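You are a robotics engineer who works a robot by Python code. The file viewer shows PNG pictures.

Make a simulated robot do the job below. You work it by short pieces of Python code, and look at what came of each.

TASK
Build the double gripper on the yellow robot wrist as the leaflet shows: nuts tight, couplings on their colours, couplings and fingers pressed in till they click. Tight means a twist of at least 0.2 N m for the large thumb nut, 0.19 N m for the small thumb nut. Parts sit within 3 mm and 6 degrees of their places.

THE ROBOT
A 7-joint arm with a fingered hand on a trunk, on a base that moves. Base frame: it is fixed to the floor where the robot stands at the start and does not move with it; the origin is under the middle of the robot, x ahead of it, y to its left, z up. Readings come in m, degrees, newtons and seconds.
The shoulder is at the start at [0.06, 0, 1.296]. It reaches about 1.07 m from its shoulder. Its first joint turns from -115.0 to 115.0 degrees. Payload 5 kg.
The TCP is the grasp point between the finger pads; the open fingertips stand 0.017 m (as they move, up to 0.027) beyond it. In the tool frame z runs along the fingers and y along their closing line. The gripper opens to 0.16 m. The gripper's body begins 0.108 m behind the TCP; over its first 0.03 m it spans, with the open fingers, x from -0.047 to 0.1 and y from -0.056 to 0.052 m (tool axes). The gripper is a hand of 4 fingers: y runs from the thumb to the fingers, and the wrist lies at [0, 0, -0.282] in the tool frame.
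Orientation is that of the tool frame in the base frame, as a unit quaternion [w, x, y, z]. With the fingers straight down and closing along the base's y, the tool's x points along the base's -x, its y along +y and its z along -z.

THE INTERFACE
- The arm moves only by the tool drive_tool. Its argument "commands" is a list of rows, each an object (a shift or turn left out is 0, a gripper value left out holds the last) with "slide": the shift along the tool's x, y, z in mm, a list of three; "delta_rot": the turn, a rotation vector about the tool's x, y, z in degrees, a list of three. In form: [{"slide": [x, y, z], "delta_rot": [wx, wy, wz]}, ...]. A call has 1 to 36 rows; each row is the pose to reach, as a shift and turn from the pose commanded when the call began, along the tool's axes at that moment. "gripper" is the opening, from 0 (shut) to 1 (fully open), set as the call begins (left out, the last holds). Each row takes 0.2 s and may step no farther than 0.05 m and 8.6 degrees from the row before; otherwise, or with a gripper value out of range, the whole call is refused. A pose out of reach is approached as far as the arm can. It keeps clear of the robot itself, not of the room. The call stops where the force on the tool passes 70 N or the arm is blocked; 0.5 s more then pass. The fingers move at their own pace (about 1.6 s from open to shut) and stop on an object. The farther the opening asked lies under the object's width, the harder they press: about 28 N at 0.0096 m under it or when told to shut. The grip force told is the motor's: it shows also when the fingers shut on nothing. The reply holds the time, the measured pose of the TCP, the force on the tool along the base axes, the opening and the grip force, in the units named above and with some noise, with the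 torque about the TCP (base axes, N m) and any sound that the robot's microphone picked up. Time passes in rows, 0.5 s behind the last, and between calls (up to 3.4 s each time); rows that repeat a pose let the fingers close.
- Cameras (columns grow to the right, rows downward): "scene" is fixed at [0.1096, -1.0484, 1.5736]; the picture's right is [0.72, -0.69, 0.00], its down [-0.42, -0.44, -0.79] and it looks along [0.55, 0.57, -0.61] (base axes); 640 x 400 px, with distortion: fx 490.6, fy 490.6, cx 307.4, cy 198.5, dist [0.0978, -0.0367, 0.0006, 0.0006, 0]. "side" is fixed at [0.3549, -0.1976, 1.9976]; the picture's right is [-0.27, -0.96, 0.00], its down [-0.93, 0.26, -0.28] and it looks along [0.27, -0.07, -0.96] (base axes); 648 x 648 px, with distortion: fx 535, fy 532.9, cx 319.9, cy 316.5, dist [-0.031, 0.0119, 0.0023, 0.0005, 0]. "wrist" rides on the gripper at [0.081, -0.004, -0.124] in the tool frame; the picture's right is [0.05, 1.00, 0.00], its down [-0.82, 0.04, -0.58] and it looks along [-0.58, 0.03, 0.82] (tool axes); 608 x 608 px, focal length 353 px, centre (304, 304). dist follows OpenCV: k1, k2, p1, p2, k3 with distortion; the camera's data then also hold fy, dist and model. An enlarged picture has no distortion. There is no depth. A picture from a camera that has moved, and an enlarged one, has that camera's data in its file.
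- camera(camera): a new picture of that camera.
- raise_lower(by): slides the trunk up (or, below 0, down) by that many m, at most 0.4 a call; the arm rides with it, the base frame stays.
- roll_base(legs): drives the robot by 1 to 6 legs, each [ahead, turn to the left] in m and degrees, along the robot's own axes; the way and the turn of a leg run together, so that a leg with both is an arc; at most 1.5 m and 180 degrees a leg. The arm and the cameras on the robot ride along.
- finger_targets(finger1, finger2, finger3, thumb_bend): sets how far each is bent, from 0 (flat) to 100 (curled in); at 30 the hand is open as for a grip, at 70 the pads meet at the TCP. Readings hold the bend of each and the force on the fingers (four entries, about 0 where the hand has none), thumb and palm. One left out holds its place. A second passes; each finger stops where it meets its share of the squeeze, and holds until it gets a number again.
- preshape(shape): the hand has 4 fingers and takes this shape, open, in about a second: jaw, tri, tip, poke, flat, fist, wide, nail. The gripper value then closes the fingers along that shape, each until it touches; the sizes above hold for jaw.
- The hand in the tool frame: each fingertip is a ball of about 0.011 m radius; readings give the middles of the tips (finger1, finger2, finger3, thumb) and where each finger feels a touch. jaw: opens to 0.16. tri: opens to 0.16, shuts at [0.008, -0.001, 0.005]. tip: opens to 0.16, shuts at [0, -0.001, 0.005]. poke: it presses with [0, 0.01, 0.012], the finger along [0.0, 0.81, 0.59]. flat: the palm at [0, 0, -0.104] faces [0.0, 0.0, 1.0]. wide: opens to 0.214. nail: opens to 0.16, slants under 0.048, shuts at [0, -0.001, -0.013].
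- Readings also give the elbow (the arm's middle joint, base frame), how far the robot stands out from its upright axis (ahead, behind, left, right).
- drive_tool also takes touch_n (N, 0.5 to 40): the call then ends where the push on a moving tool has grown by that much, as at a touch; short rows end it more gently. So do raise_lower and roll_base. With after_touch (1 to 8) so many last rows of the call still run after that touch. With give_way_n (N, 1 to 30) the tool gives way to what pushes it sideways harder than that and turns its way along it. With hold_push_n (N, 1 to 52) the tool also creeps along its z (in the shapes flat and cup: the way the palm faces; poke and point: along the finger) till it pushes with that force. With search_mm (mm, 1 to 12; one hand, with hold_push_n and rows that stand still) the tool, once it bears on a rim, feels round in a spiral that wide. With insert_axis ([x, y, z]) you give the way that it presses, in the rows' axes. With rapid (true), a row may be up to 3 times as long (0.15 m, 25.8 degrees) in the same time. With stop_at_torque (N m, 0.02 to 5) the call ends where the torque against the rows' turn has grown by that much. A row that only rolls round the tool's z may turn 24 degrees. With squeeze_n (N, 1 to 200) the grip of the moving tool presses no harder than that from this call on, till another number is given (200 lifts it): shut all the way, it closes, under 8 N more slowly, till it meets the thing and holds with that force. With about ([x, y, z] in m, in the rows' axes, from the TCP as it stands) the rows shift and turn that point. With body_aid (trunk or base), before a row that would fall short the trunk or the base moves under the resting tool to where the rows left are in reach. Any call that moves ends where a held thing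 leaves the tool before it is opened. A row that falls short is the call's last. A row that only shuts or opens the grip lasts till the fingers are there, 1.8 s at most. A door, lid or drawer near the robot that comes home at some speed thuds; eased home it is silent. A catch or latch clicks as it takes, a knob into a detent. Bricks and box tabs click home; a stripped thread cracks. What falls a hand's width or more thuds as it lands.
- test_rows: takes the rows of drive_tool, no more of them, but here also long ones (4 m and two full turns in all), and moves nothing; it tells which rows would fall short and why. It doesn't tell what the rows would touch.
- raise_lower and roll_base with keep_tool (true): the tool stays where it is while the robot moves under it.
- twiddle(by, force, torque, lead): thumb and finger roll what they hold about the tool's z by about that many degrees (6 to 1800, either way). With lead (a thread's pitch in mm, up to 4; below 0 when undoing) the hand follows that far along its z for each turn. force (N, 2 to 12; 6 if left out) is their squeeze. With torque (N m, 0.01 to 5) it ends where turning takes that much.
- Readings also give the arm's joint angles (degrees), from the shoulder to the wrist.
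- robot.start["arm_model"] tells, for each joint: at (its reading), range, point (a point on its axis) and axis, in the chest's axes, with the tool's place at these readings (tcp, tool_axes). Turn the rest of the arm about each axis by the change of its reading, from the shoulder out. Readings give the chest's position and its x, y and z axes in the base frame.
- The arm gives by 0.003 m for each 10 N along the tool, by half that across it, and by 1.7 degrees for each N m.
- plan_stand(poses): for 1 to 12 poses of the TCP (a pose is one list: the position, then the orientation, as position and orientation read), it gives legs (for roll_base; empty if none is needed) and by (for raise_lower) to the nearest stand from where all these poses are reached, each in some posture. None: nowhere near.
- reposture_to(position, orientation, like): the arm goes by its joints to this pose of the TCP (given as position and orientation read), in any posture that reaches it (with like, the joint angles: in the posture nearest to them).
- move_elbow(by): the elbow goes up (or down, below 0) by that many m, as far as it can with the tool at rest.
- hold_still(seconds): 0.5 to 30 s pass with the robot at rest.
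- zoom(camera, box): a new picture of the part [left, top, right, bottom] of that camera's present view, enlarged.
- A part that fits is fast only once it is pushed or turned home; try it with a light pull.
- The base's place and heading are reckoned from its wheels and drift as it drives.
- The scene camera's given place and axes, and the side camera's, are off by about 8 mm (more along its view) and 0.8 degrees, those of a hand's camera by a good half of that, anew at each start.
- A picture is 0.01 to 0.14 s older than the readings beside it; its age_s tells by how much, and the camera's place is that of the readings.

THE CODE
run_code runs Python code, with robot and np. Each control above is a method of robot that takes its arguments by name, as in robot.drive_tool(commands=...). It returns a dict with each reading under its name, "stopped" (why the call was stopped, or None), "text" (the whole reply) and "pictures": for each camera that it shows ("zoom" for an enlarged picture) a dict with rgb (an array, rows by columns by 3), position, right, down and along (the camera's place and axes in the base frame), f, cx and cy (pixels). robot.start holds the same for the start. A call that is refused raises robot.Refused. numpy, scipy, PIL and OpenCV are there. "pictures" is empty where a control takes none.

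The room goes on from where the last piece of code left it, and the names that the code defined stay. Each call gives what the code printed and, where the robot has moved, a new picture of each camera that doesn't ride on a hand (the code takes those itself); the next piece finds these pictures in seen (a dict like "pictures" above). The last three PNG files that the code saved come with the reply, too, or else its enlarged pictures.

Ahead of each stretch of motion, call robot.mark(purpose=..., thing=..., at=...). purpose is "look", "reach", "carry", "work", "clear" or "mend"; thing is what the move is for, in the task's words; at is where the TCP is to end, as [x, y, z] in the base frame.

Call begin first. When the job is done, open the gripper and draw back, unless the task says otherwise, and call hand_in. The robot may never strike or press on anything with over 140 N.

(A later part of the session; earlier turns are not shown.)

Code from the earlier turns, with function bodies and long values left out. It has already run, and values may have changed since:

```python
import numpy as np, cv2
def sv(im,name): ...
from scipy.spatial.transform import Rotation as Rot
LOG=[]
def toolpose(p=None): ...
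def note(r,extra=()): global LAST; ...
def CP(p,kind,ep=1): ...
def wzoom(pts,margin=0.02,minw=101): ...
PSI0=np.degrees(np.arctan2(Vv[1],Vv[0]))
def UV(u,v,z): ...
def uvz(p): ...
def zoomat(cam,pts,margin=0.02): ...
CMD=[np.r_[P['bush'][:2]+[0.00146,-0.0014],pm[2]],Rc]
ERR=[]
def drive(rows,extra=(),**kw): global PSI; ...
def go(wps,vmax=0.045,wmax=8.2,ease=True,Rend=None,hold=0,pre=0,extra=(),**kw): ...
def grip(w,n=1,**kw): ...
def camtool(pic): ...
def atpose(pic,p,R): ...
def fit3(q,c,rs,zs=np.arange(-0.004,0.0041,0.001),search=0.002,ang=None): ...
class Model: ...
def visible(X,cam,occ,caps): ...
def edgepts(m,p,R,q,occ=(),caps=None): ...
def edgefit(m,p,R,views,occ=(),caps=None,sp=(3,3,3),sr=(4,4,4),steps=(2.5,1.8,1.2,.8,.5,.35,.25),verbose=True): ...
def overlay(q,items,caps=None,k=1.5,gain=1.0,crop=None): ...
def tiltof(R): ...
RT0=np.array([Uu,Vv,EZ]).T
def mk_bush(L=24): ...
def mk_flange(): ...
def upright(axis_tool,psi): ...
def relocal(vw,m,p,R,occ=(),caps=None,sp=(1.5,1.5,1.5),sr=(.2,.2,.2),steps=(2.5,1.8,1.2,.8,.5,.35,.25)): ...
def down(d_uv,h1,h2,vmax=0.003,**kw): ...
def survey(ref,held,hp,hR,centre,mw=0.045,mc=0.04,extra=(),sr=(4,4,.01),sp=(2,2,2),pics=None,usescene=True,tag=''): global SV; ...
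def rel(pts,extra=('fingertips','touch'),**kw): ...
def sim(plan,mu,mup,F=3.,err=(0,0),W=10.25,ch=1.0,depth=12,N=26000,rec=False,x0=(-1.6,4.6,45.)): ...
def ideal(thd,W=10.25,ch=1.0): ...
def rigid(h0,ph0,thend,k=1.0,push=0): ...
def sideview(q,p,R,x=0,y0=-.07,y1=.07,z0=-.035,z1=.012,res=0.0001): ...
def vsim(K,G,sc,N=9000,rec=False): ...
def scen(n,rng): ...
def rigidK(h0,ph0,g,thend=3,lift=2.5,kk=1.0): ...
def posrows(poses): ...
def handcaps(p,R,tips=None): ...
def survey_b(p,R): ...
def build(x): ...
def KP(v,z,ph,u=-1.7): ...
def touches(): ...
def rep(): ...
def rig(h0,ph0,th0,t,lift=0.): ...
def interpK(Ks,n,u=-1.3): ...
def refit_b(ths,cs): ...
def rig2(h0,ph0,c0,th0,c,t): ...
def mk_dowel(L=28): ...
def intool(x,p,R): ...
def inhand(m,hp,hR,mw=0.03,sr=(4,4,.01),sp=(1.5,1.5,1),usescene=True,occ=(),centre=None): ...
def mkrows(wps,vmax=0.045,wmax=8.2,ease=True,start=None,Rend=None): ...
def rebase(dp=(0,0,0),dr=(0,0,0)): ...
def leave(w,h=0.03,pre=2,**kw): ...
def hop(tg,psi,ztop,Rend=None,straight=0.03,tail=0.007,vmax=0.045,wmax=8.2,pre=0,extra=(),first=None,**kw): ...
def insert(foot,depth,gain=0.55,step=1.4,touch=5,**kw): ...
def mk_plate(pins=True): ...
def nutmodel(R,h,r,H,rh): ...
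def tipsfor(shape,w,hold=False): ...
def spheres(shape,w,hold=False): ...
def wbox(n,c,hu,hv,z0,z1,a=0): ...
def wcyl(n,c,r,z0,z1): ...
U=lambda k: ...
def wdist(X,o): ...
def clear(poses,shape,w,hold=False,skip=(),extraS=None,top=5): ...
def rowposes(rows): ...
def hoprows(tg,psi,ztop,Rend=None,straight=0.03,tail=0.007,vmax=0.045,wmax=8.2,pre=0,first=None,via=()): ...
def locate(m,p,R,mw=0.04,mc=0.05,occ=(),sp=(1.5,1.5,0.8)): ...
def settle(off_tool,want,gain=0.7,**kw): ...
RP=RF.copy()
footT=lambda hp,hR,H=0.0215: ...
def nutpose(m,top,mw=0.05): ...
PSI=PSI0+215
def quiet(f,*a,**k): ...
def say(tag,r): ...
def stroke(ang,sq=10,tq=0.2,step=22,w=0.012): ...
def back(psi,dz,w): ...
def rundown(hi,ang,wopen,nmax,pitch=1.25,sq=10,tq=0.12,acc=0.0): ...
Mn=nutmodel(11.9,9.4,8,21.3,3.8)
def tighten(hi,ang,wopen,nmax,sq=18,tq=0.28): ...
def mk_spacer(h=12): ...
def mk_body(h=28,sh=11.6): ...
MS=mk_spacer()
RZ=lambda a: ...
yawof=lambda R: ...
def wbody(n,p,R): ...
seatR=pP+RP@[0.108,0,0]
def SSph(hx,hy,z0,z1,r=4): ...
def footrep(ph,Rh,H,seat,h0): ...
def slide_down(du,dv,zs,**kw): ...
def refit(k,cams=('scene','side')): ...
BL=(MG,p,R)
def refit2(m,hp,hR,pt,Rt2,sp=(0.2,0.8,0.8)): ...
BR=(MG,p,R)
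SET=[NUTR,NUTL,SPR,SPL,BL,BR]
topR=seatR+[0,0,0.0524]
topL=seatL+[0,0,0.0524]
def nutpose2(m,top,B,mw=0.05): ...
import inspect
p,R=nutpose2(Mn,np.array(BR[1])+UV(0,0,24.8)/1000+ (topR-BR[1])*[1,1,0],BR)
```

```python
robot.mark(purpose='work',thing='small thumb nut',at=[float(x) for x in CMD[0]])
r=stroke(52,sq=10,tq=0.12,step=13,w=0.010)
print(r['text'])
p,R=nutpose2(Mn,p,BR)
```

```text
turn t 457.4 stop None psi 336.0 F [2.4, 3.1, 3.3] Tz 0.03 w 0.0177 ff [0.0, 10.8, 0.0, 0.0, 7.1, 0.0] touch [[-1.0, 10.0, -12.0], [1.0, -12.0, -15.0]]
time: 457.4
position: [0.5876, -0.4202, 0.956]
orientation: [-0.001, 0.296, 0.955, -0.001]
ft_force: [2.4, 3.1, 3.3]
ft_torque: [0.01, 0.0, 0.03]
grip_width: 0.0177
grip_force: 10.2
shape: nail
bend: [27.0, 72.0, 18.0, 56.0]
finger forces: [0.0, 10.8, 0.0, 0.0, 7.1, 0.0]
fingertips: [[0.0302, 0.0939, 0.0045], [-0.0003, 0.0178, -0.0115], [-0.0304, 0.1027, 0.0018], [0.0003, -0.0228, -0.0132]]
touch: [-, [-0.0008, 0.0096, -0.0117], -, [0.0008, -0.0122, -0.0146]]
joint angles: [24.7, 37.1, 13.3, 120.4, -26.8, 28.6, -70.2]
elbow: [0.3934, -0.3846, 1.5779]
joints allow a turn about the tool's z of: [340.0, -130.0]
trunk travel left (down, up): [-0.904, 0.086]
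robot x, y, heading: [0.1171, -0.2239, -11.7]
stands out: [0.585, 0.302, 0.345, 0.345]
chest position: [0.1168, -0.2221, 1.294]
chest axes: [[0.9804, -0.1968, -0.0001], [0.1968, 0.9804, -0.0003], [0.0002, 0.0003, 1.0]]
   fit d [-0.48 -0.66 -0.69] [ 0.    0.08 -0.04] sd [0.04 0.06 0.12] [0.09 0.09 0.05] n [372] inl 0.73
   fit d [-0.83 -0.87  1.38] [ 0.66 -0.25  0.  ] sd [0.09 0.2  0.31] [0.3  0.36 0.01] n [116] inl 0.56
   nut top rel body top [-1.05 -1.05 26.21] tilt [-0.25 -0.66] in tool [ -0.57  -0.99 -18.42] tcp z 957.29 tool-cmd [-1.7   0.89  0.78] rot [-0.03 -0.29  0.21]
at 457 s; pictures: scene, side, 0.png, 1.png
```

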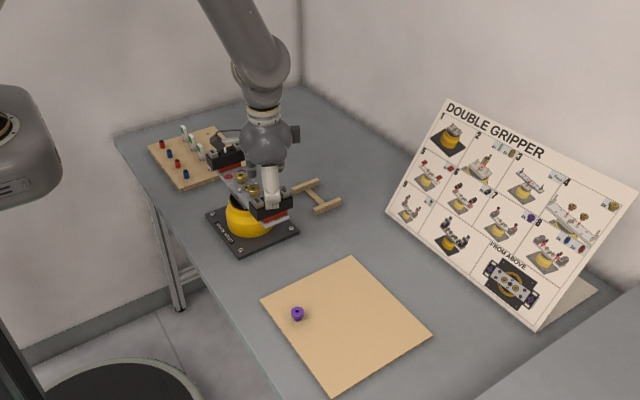

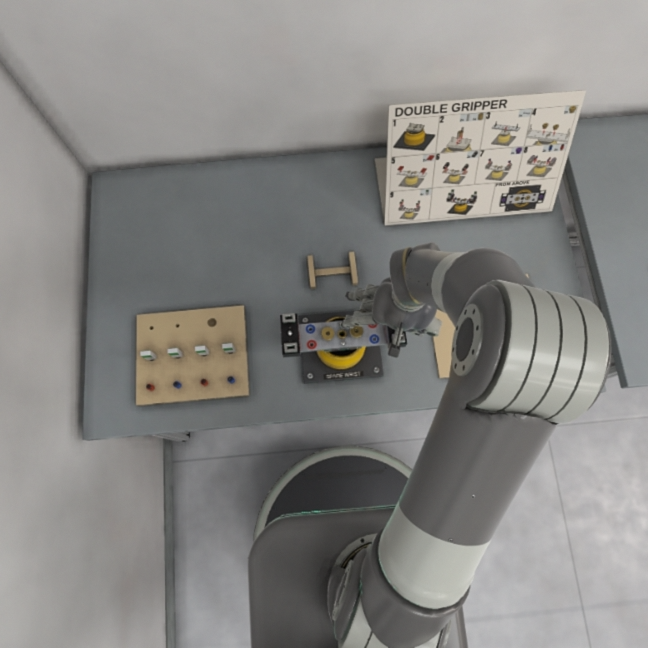

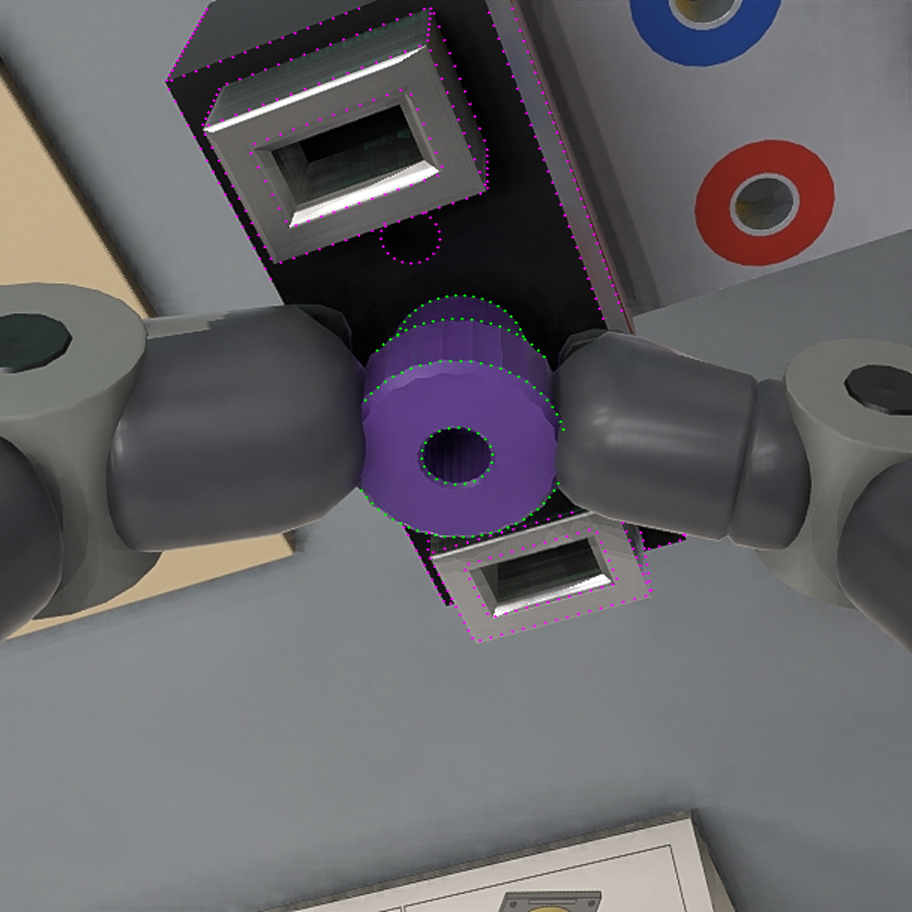

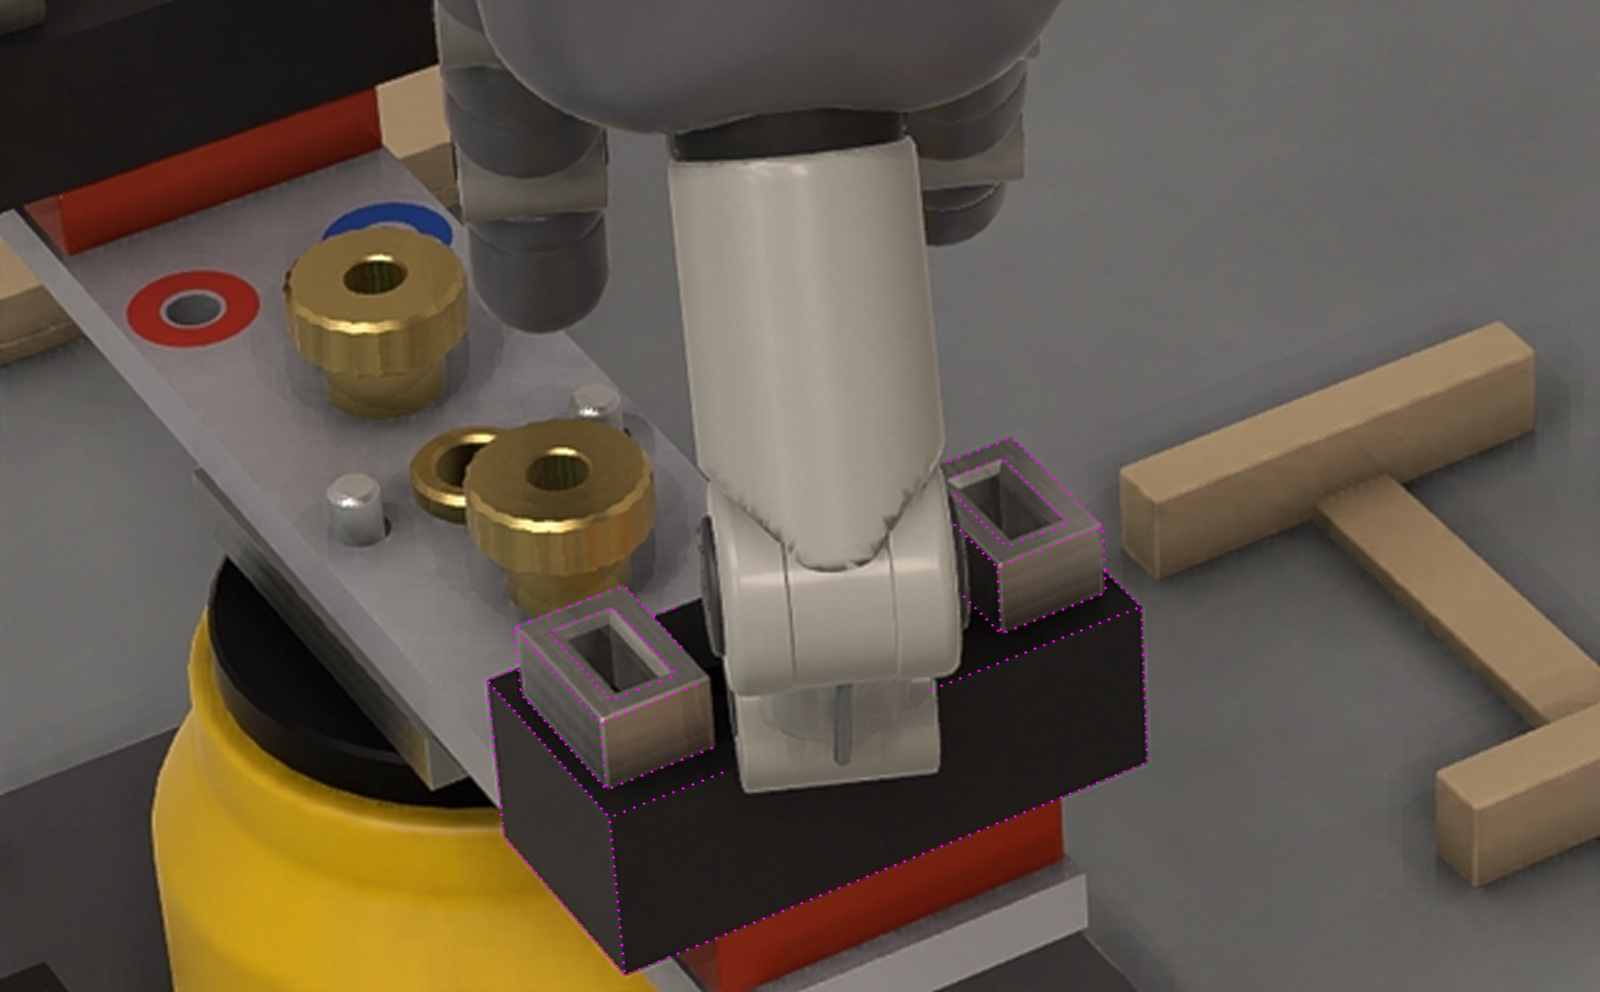

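```python
print('cmd-stud',(uvz(CMD[0]-topR)*1000).round(2),CMD[0][2])
ax=(topR+np.array(BR[1]))/2
def upback(zcmd,psi,w,duv=(0,0)):
    d=CMD[1].T@(UV(duv[0],duv[1],0)+[0,0,zcmd-CMD[0][2]*1000]);d=d.round(2).tolist()
    ang=psi-PSI;n=int(np.ceil(abs(ang)/22-1e-6))
    rows=[dict(slide=[0,0,0]),dict(slide=d)]+[dict(slide=d,delta_rot=[0,0,-float(a)]) for a in np.linspace(0,ang,n+1)[1:]]
    r=quiet(drive,rows,gripper=w/0.16);say('upback',r);return r
off=uvz(ax-CMD[0])*1000;print(off)
for e in ERR[-6:]: print((uvz(e[1])).round(2),e[3])
```

```text
cmd-stud [-0.64 -1.67 -6.11] 0.9565080864789303
[ 0.5162  1.8727 -0.4435]
[ 0.67 -0.07 -2.2 ] False
[-0.17 -0.01 -0.4 ] False
[ 0.5  -0.97  1.03] False
[ 1.45 -1.64  0.09] False
[1.09 1.35 1.52] False
[-1.44  0.31  1.27] False
at 457 s; pictures: none, as the robot has not moved
```

```python
r=upback(962.5,PSI0+425,0.030,(0.9,1.2))
p,R=nutpose2(Mn,ax*[1,1,0]+[0,0,0.9742],BR)
print(r['text'])
```

```text
upback t 460.9 stop None psi 425.0 F [-0.4, 0.7, 1.0] Tz 0.01 w 0.03 ff [0.1, 0.1, 0.1, 0.0, 0.0, 0.0] touch [None, None]
   fit d [-0.78 -0.01  0.66] [ 0.13  0.06 -0.05] sd [0.07 0.03 0.15] [0.11 0.09 0.06] n [333] inl 0.83
   fit d [-0.07  0.16  0.15] [0.18 0.51 0.  ] sd [0.1  0.06 0.14] [0.31 0.26 0.01] n [161, 184] inl 0.56
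   nut top rel body top [ 0.06 -0.05 24.84] tilt [ 0.51 -0.18] in tool [ -1.3   -0.34 -11.29] tcp z 963.05 tool-cmd [0.57 0.02 0.55] rot [0.22 0.07 0.08]
time: 460.9
position: [0.588, -0.4232, 0.9631]
orientation: [0.003, -0.457, 0.889, -0.001]
ft_force: [-0.4, 0.7, 1.0]
ft_torque: [0.02, -0.05, 0.01]
grip_width: 0.03
grip_force: 0.0
shape: nail
bend: [2.0, 68.0, 1.0, 53.0]
finger forces: [0.1, 0.1, 0.1, 0.0, 0.0, 0.0]
fingertips: [[0.0296, 0.1237, -0.0151], [-0.0001, 0.026, -0.0122], [-0.0297, 0.1252, -0.0151], [0.0007, -0.0275, -0.0146]]
joint angles: [41.1, 40.4, 32.0, 120.7, -51.6, 35.1, -142.0]
elbow: [0.3607, -0.4404, 1.5689]
joints allow a turn about the tool's z of: [360.0, -40.0]
trunk travel left (down, up): [-0.904, 0.086]
robot x, y, heading: [0.117, -0.2239, -11.7]
stands out: [0.59, 0.302, 0.345, 0.345]
chest position: [0.1163, -0.2226, 1.294]
chest axes: [[0.9804, -0.1969, 0.0002], [0.1969, 0.9804, 0.0002], [-0.0002, -0.0001, 1.0]]
at 461 s; pictures: scene, side, 0.png, 1.png
```

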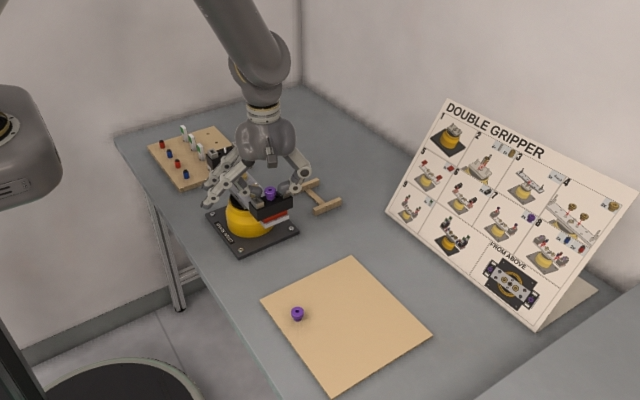

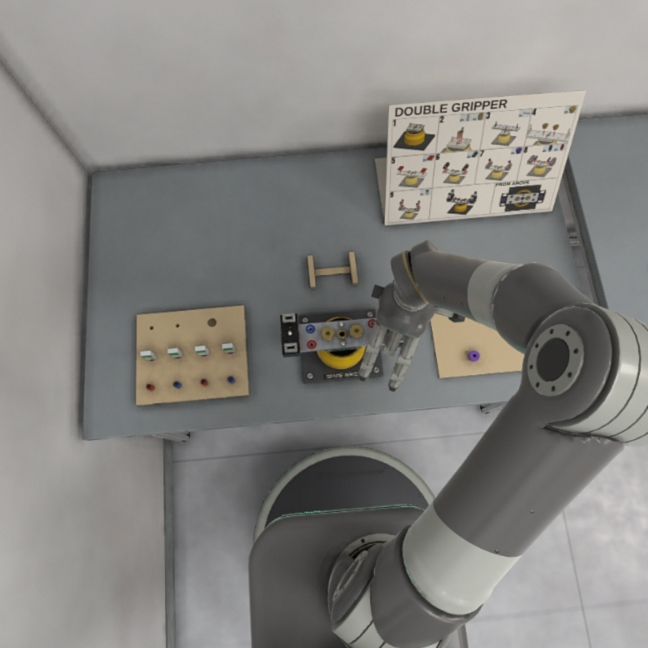

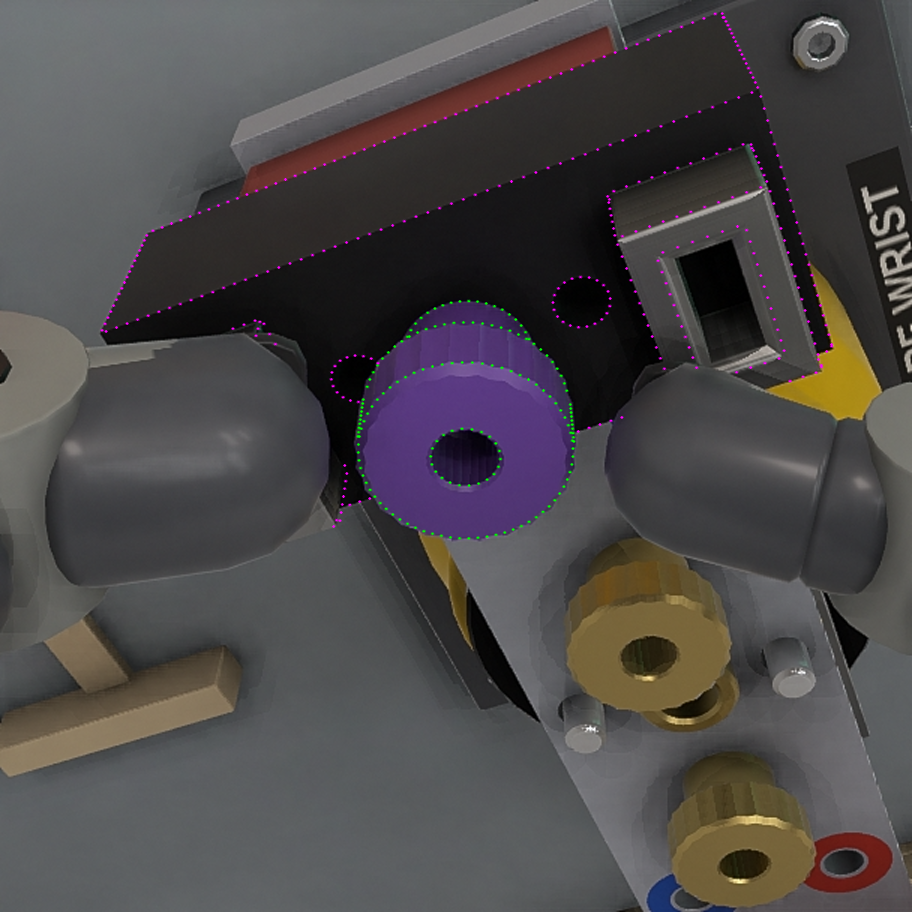

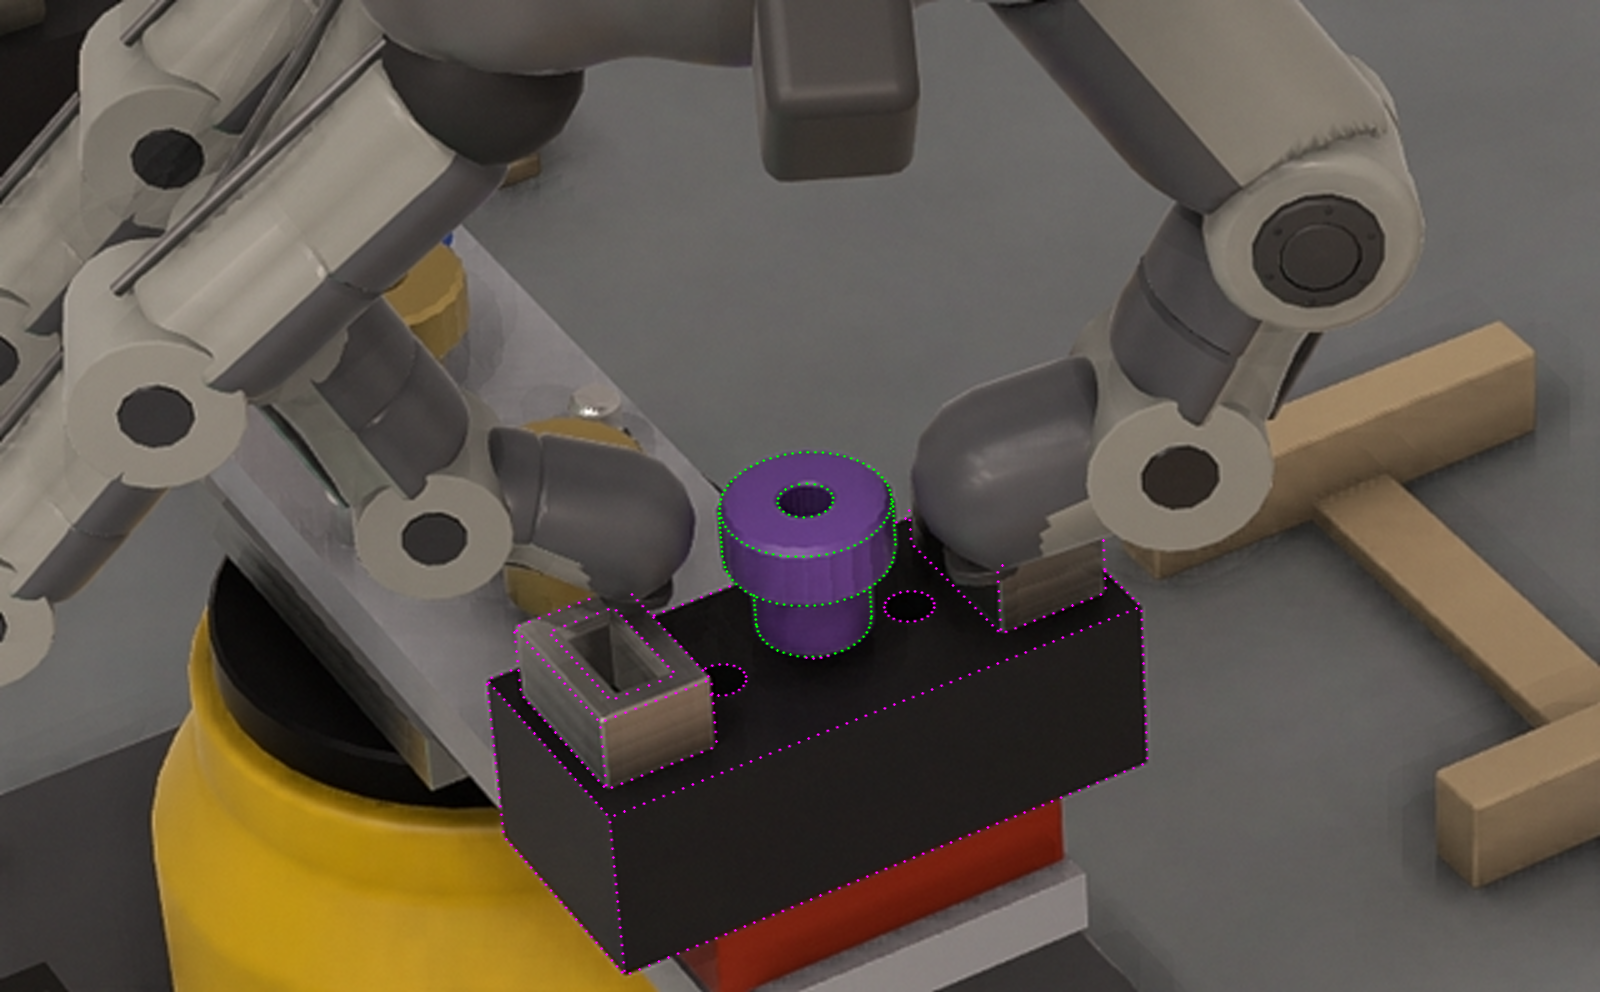

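```python
r=stroke(360,sq=9,tq=0.12,step=18,w=0.010)
print(r['fingertips'],r['position'])
p,R=nutpose2(Mn,ax*[1,1,0]+[0,0,0.9735],BR)
```

```text
turn t 466.4 stop None psi 65.0 F [-1.3, -0.1, 0.2] Tz 0.0 w 0.0176 ff [0.0, 7.4, 0.0, 0.0, 6.1, 0.1] touch [[-0.0, 10.0, -11.0], [1.0, -12.0, -11.0]]
[[0.03, 0.0957, 0.0035], [0.0, 0.0189, -0.0117], [-0.0301, 0.0942, 0.0054], [0.0005, -0.0213, -0.0134]] [0.5882, -0.4215, 0.9616]
   fit d [-1.72  0.07 -0.39] [ 0.1   0.12 -0.07] sd [0.08 0.03 0.19] [0.11 0.1  0.07] n [301] inl 0.84
   fit d [-0.14  0.21 -0.21] [0.07 0.52 0.  ] sd [0.11 0.06 0.14] [0.32 0.28 0.01] n [112, 133] inl 0.64
   nut top rel body top [-0.01  0.01 23.78] tilt [ 0.52 -0.07] in tool [ -0.7   -0.82 -10.7 ] tcp z 962.6 tool-cmd [-0.21 -0.19  0.1 ] rot [-0.22 -0.11 -0.05]
at 466 s; pictures: scene, side, 0.png, 1.png
```

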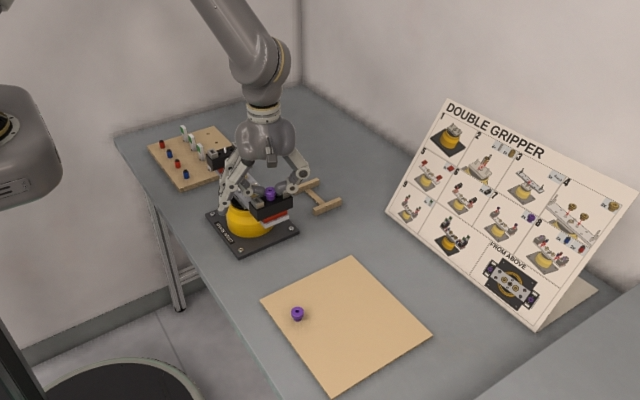

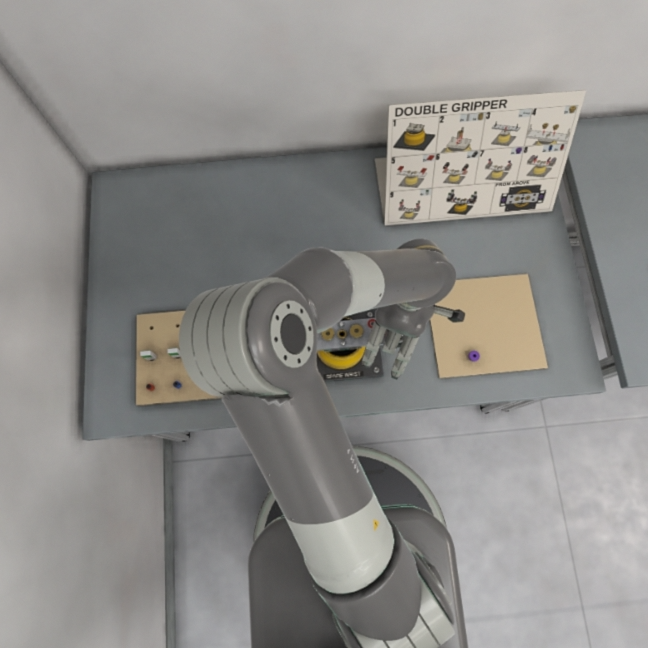

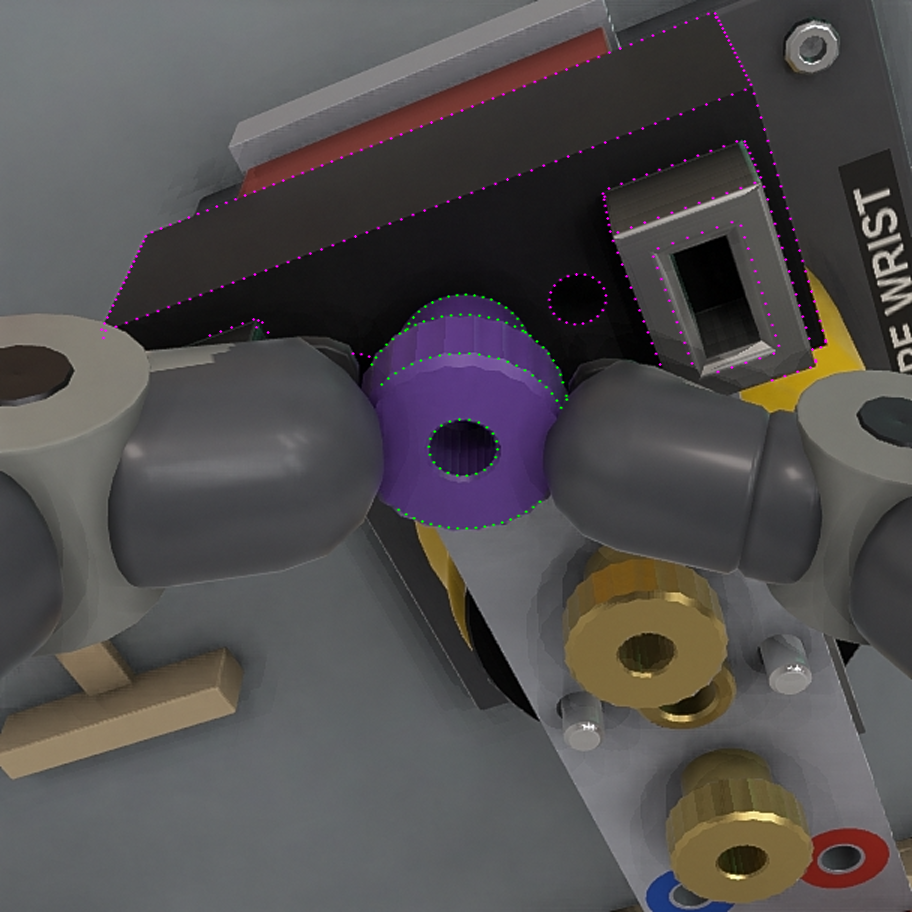

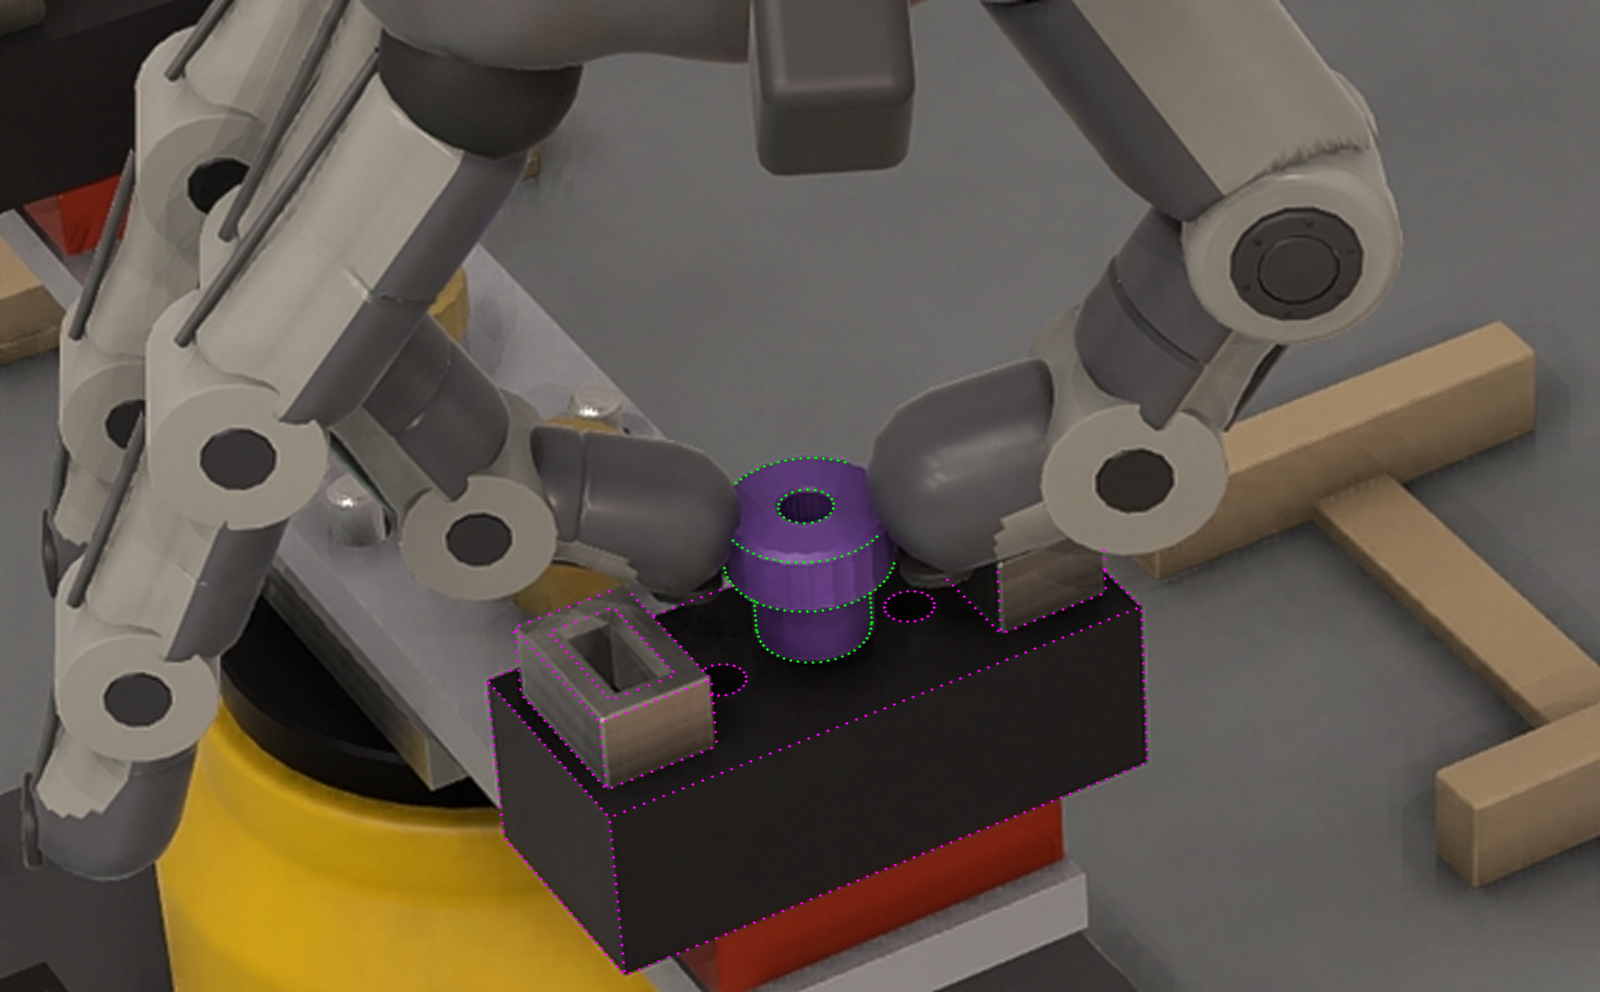

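```python
for i in range(2):
    r=back(PSI0+425,0,0.030)
    if r['stopped']: break
    r=stroke(360,sq=9,tq=0.12,step=20,w=0.010)
    p,R=nutpose2(Mn,p-[0,0,0.001],BR)
    if r['stopped'] or abs(r['ft_torque'][2])>0.09: break
```

```text
back t 471.4 stop None psi 425.0 F [-0.3, -0.3, -0.4] Tz 0.03 w 0.0308 ff [0.0, 0.1, 0.1, 0.0, 0.1, 0.0] touch [None, None]
turn t 476.4 stop None psi 65.0 F [-2.4, -0.5, 2.9] Tz 0.0 w 0.0175 ff [0.0, 7.6, 0.0, 0.0, 5.5, 0.0] touch [[-2.0, 11.0, -10.0], [1.0, -12.0, -10.0]]
   fit d [-0.25 -0.19  0.83] [ 0.12  0.09 -0.08] sd [0.07 0.03 0.17] [0.11 0.09 0.06] n [322] inl 0.82
   fit d [ 0.11 -0.02  0.13] [0.07 0.55 0.  ] sd [0.1  0.07 0.14] [0.32 0.26 0.01] n [114, 138] inl 0.64
   nut top rel body top [ 0.1  -0.01 22.91] tilt [ 0.55 -0.07] in tool [-0.46 -0.73 -9.65] tcp z 962.77 tool-cmd [-0.34  0.03  0.27] rot [ 0.07  0.23 -0.59]
back t 481.4 stop None psi 425.0 F [-0.1, 0.5, 1.2] Tz 0.02 w 0.0303 ff [0.0, 0.3, 0.0, 0.1, 0.5, 0.0] touch [None, [1.0, -28.0, -1.0]]
turn t 485.6 stop None psi 65.0 F [-2.1, 2.6, 1.4] Tz 0.03 w 0.0161 ff [0.0, 8.9, 0.0, 0.1, 5.2, 0.0] touch [[-2.0, 10.0, -8.0], [1.0, -13.0, -9.0]]
   fit d [-1.53  1.14 -1.06] [ 0.18 -0.1   1.09] sd [0.08 0.03 0.21] [0.11 0.11 0.08] n [315] inl 0.65
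   fit d [ 0.39 -0.41  0.35] [ 0.63  0.47 -0.  ] sd [0.1  0.07 0.15] [0.32 0.26 0.01] n [120, 141] inl 0.58
   nut top rel body top [ 0.49 -0.42 22.27] tilt [ 0.47 -0.63] in tool [-0.34 -1.5  -8.71] tcp z 963.07 tool-cmd [-0.43 -1.05  0.57] rot [-0.07  0.38 -1.55]
at 486 s; pictures: scene, side, 0.png, 1.png
```

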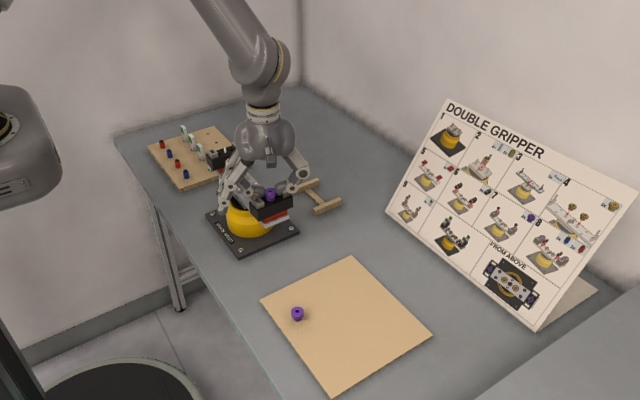

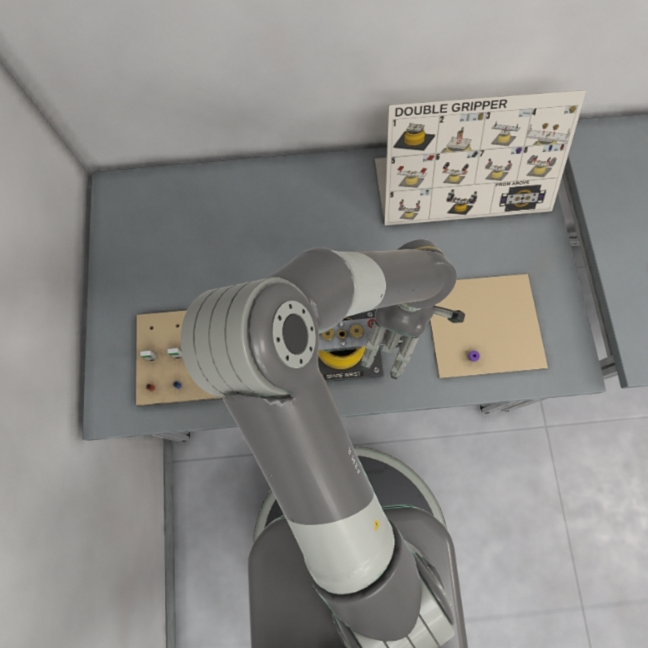

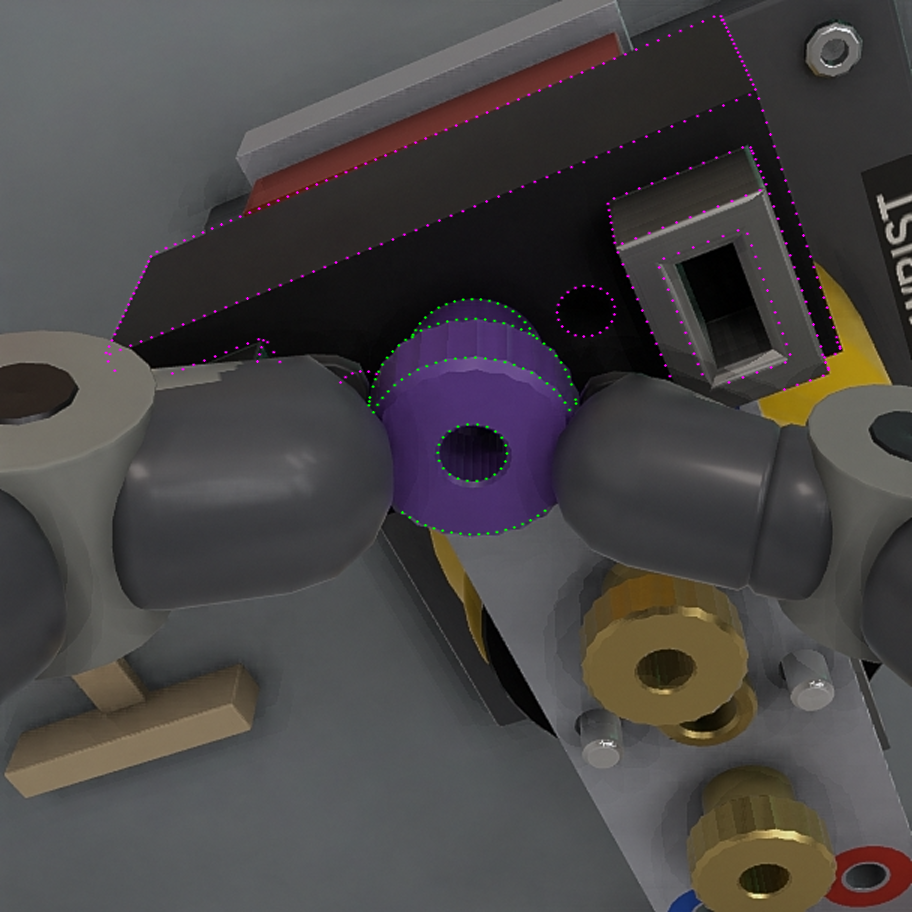

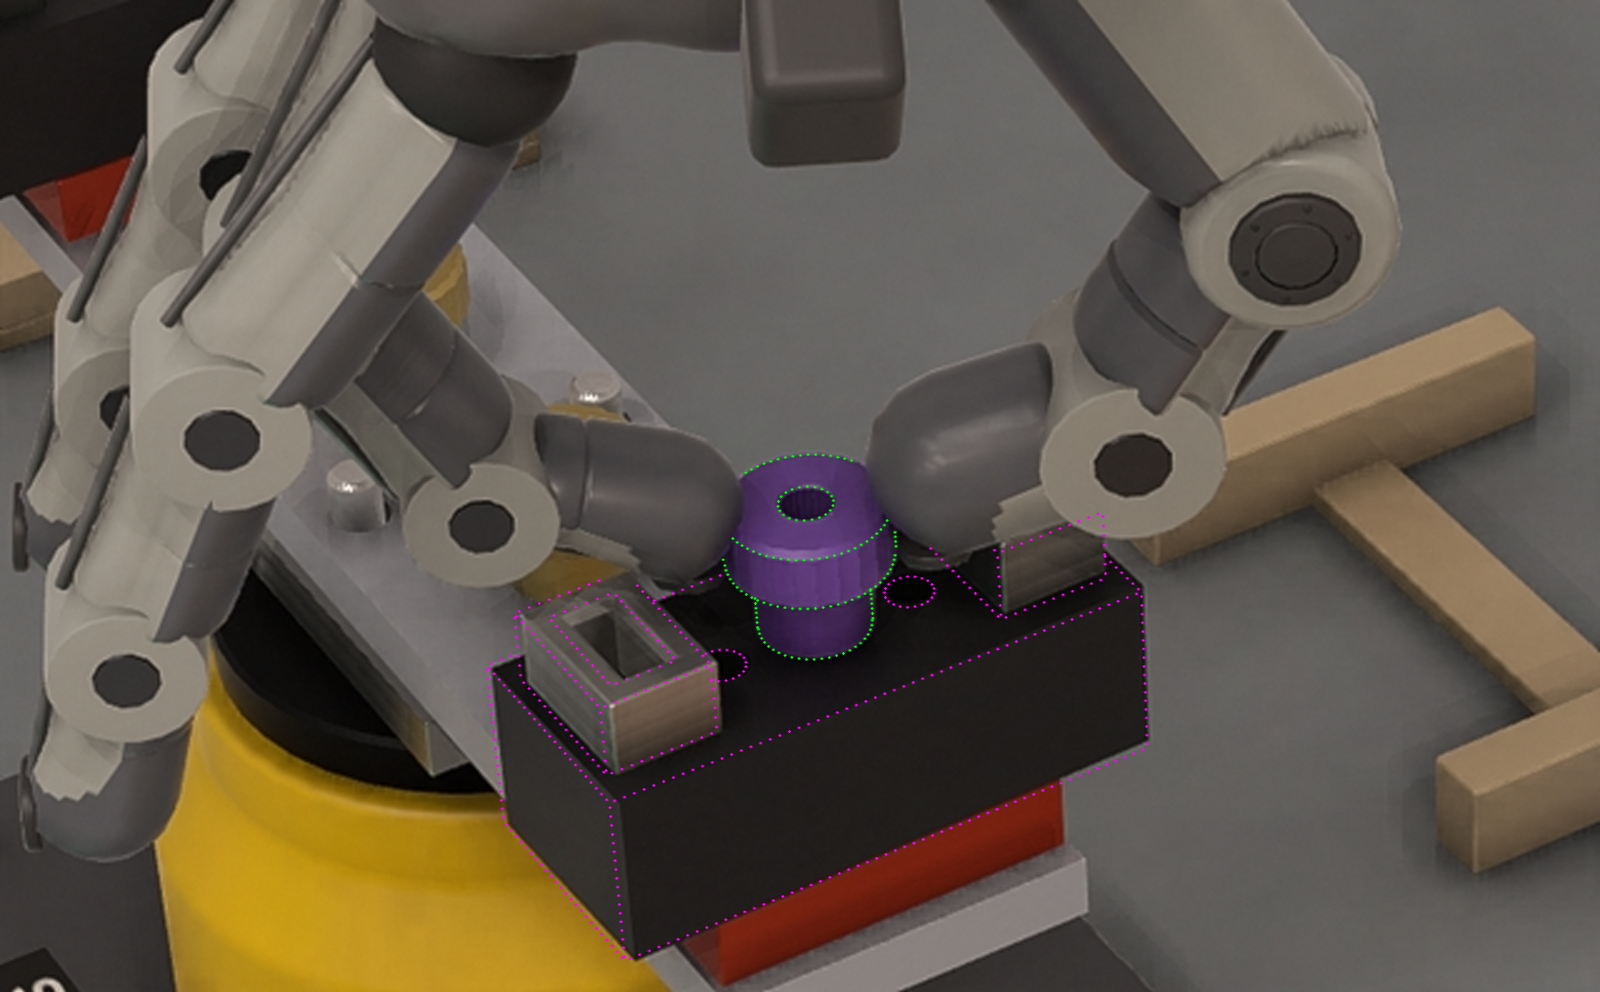

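```python
for l in LOG[-7:]: print(l[0],(l[2]*1000).round(2))
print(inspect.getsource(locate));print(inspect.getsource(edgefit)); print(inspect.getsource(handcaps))
print([ (uvz(s[1])*1000).round(1) for s in SET],[round(yawof(s[2]),2) for s in SET])
```

```text
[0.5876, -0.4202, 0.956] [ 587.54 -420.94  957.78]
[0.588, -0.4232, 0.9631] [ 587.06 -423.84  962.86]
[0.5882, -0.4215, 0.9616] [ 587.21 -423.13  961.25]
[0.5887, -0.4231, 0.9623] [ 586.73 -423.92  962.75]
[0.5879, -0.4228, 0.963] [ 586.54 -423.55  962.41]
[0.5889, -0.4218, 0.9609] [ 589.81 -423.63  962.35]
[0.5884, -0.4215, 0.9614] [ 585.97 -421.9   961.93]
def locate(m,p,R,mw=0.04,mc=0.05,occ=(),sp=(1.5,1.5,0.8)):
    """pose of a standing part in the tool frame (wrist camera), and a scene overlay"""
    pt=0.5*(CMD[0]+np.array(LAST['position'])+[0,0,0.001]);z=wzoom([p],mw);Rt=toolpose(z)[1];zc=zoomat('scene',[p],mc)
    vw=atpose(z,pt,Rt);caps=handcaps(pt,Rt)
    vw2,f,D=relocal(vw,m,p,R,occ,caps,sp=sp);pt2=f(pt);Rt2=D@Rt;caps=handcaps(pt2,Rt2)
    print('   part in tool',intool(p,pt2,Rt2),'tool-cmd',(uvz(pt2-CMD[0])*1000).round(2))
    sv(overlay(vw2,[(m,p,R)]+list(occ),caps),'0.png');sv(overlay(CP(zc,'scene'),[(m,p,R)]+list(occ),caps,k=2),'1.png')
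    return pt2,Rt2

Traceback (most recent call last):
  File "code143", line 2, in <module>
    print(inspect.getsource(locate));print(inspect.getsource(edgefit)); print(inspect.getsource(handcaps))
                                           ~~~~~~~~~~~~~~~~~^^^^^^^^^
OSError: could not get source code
at 486 s; pictures: none, as the robot has not moved
```

```python
def refitbody(B,nut,mw=0.06):
    pt=np.array(LAST['position'])+[0,0,0.0006];z=wzoom([B[1]],mw);zc=zoomat('scene',[B[1]],0.06);Rt=toolpose(z)[1]
    vc=CP(zc,'scene');caps=handcaps(pt,Rt)
    pb,Rb=edgefit(B[0],B[1],B[2],[vc],[nut],caps,sp=(0.4,0.4,0.2),sr=(0.2,0.2,3))
    print('body moved',(uvz(pb-B[1])*1000).round(2),'yaw',round(yawof(B[2]),2),'->',round(yawof(Rb),2),'tilt',tiltof(Rb))
    sv(overlay(vc,[(B[0],pb,Rb),nut]+[s for s in SET if s[0] is MS],caps,k=2.5),'1.png')
    return (B[0],pb,Rb)
BR2=refitbody(BR,(Mn,p,R));print(yawof(RP),yawof(RT0))
```

```text
fit d [-0.23  0.57  0.07] [-0.03  0.04  1.5 ] sd [0.19 0.1  0.17] [0.1  0.15 0.13] n [444] inl 0.87
body moved [-0.23  0.57  0.07] yaw -0.12 -> 1.39 tilt [-0.16  0.03]
-0.023253289267035404 -7.210576678097696e-16
at 486 s; pictures: 1.png
```

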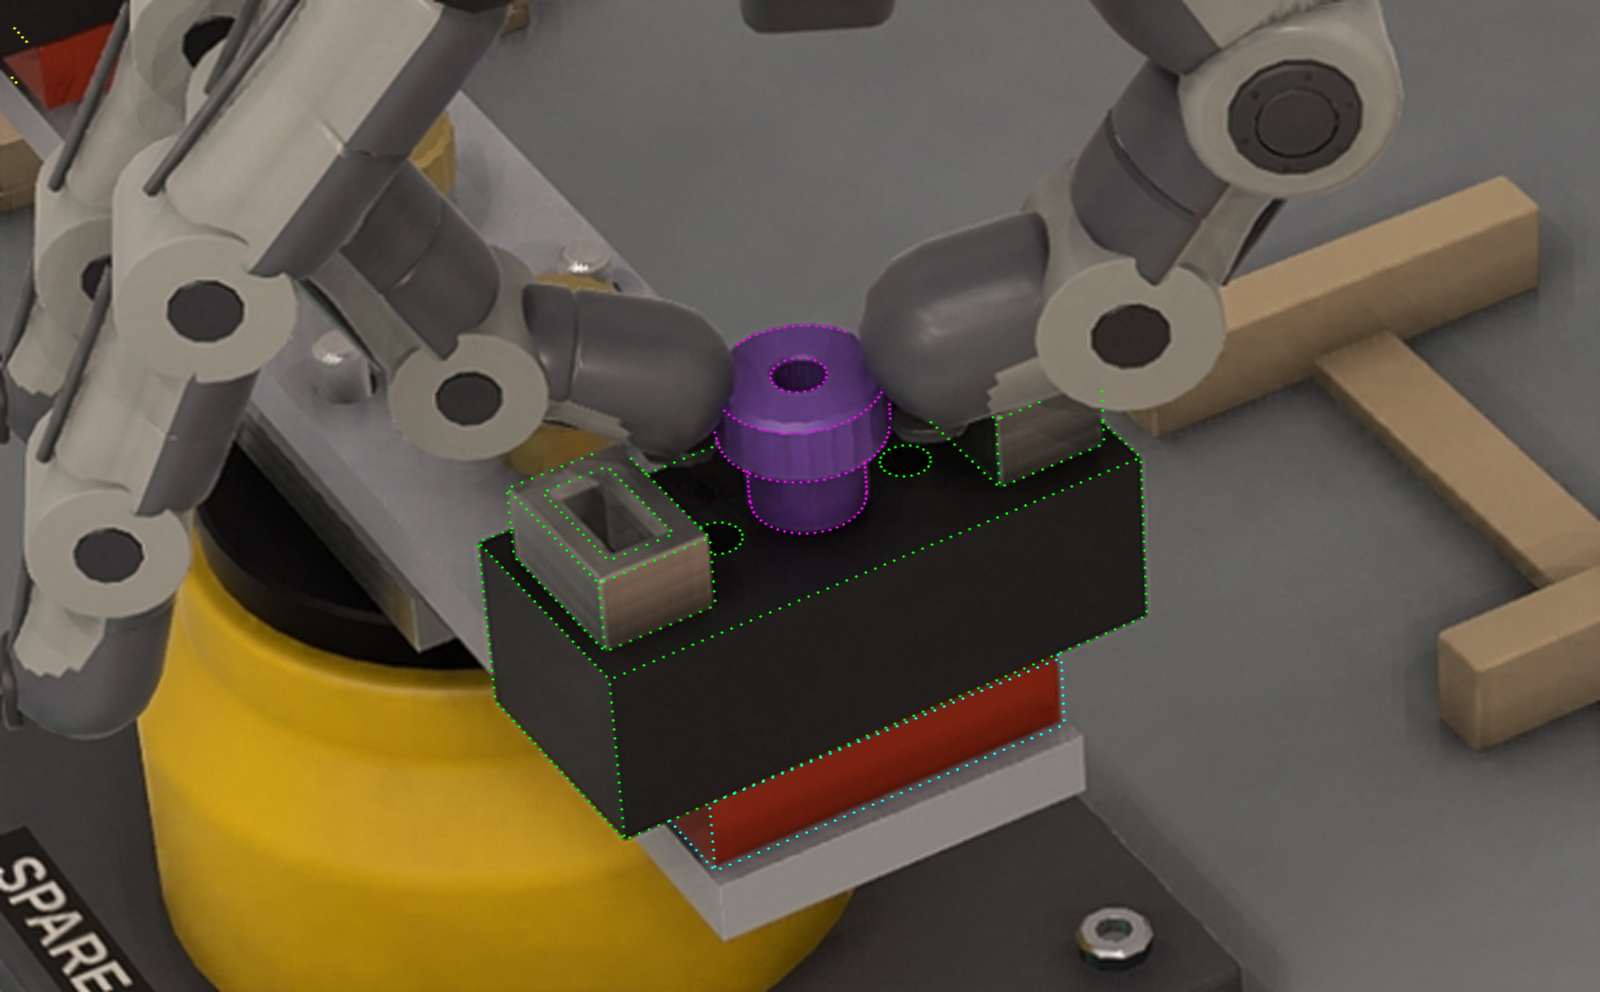

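```python
BR=BR2
def back2(psi,up,down,w):
    ang=psi-PSI;n=int(np.ceil(abs(ang)/22-1e-6))
    rows=[dict(slide=[0,0,0]),dict(slide=[0,0,-up])]+[dict(slide=[0,0,-up],delta_rot=[0,0,-float(a)]) for a in np.linspace(0,ang,n+1)[1:]]+[dict(slide=[0,0,down-up],delta_rot=[0,0,-float(ang)])]
    r=quiet(drive,rows,gripper=w/0.16);say('back',r);print('    z',r['position'][2]);return r
r=back2(PSI0+425,2.5,2.0,0.030)
if not r['stopped']:
    r=stroke(360,sq=9,tq=0.12,step=18,w=0.010)
    p,R=nutpose2(Mn,p-[0,0,0.001],BR)
```

```text
back t 491.6 stop None psi 425.0 F [0.8, -0.2, 0.2] Tz 0.0 w 0.0304 ff [0.0, 0.1, 0.1, 0.0, 0.0, 0.0] touch [None, None]
    z 0.9624
turn t 496.6 stop None psi 65.0 F [-0.4, 0.9, 1.4] Tz 0.0 w 0.0185 ff [0.0, 4.9, 0.0, 0.0, 3.4, 0.0] touch [[-1.0, 12.0, -7.0], [1.0, -13.0, -5.0]]
   fit d [-0.51 -0.44 -0.62] [ 0.1   0.03 -0.27] sd [0.08 0.03 0.18] [0.11 0.1  0.07] n [315] inl 0.83
   fit d [-0.69  0.52 -0.66] [ 0.48  1.06 -0.  ] sd [0.11 0.07 0.16] [0.44 0.38 0.01] n [101, 118] inl 0.63
   nut top rel body top [ 0.03 -0.47 20.54] tilt [ 1.06 -0.48] in tool [-0.73 -0.34 -5.69] tcp z 964.43 tool-cmd [-0.19  0.37  1.43] rot [ 0.14  0.   -0.1 ]
at 497 s; pictures: scene, side, 0.png, 1.png
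```

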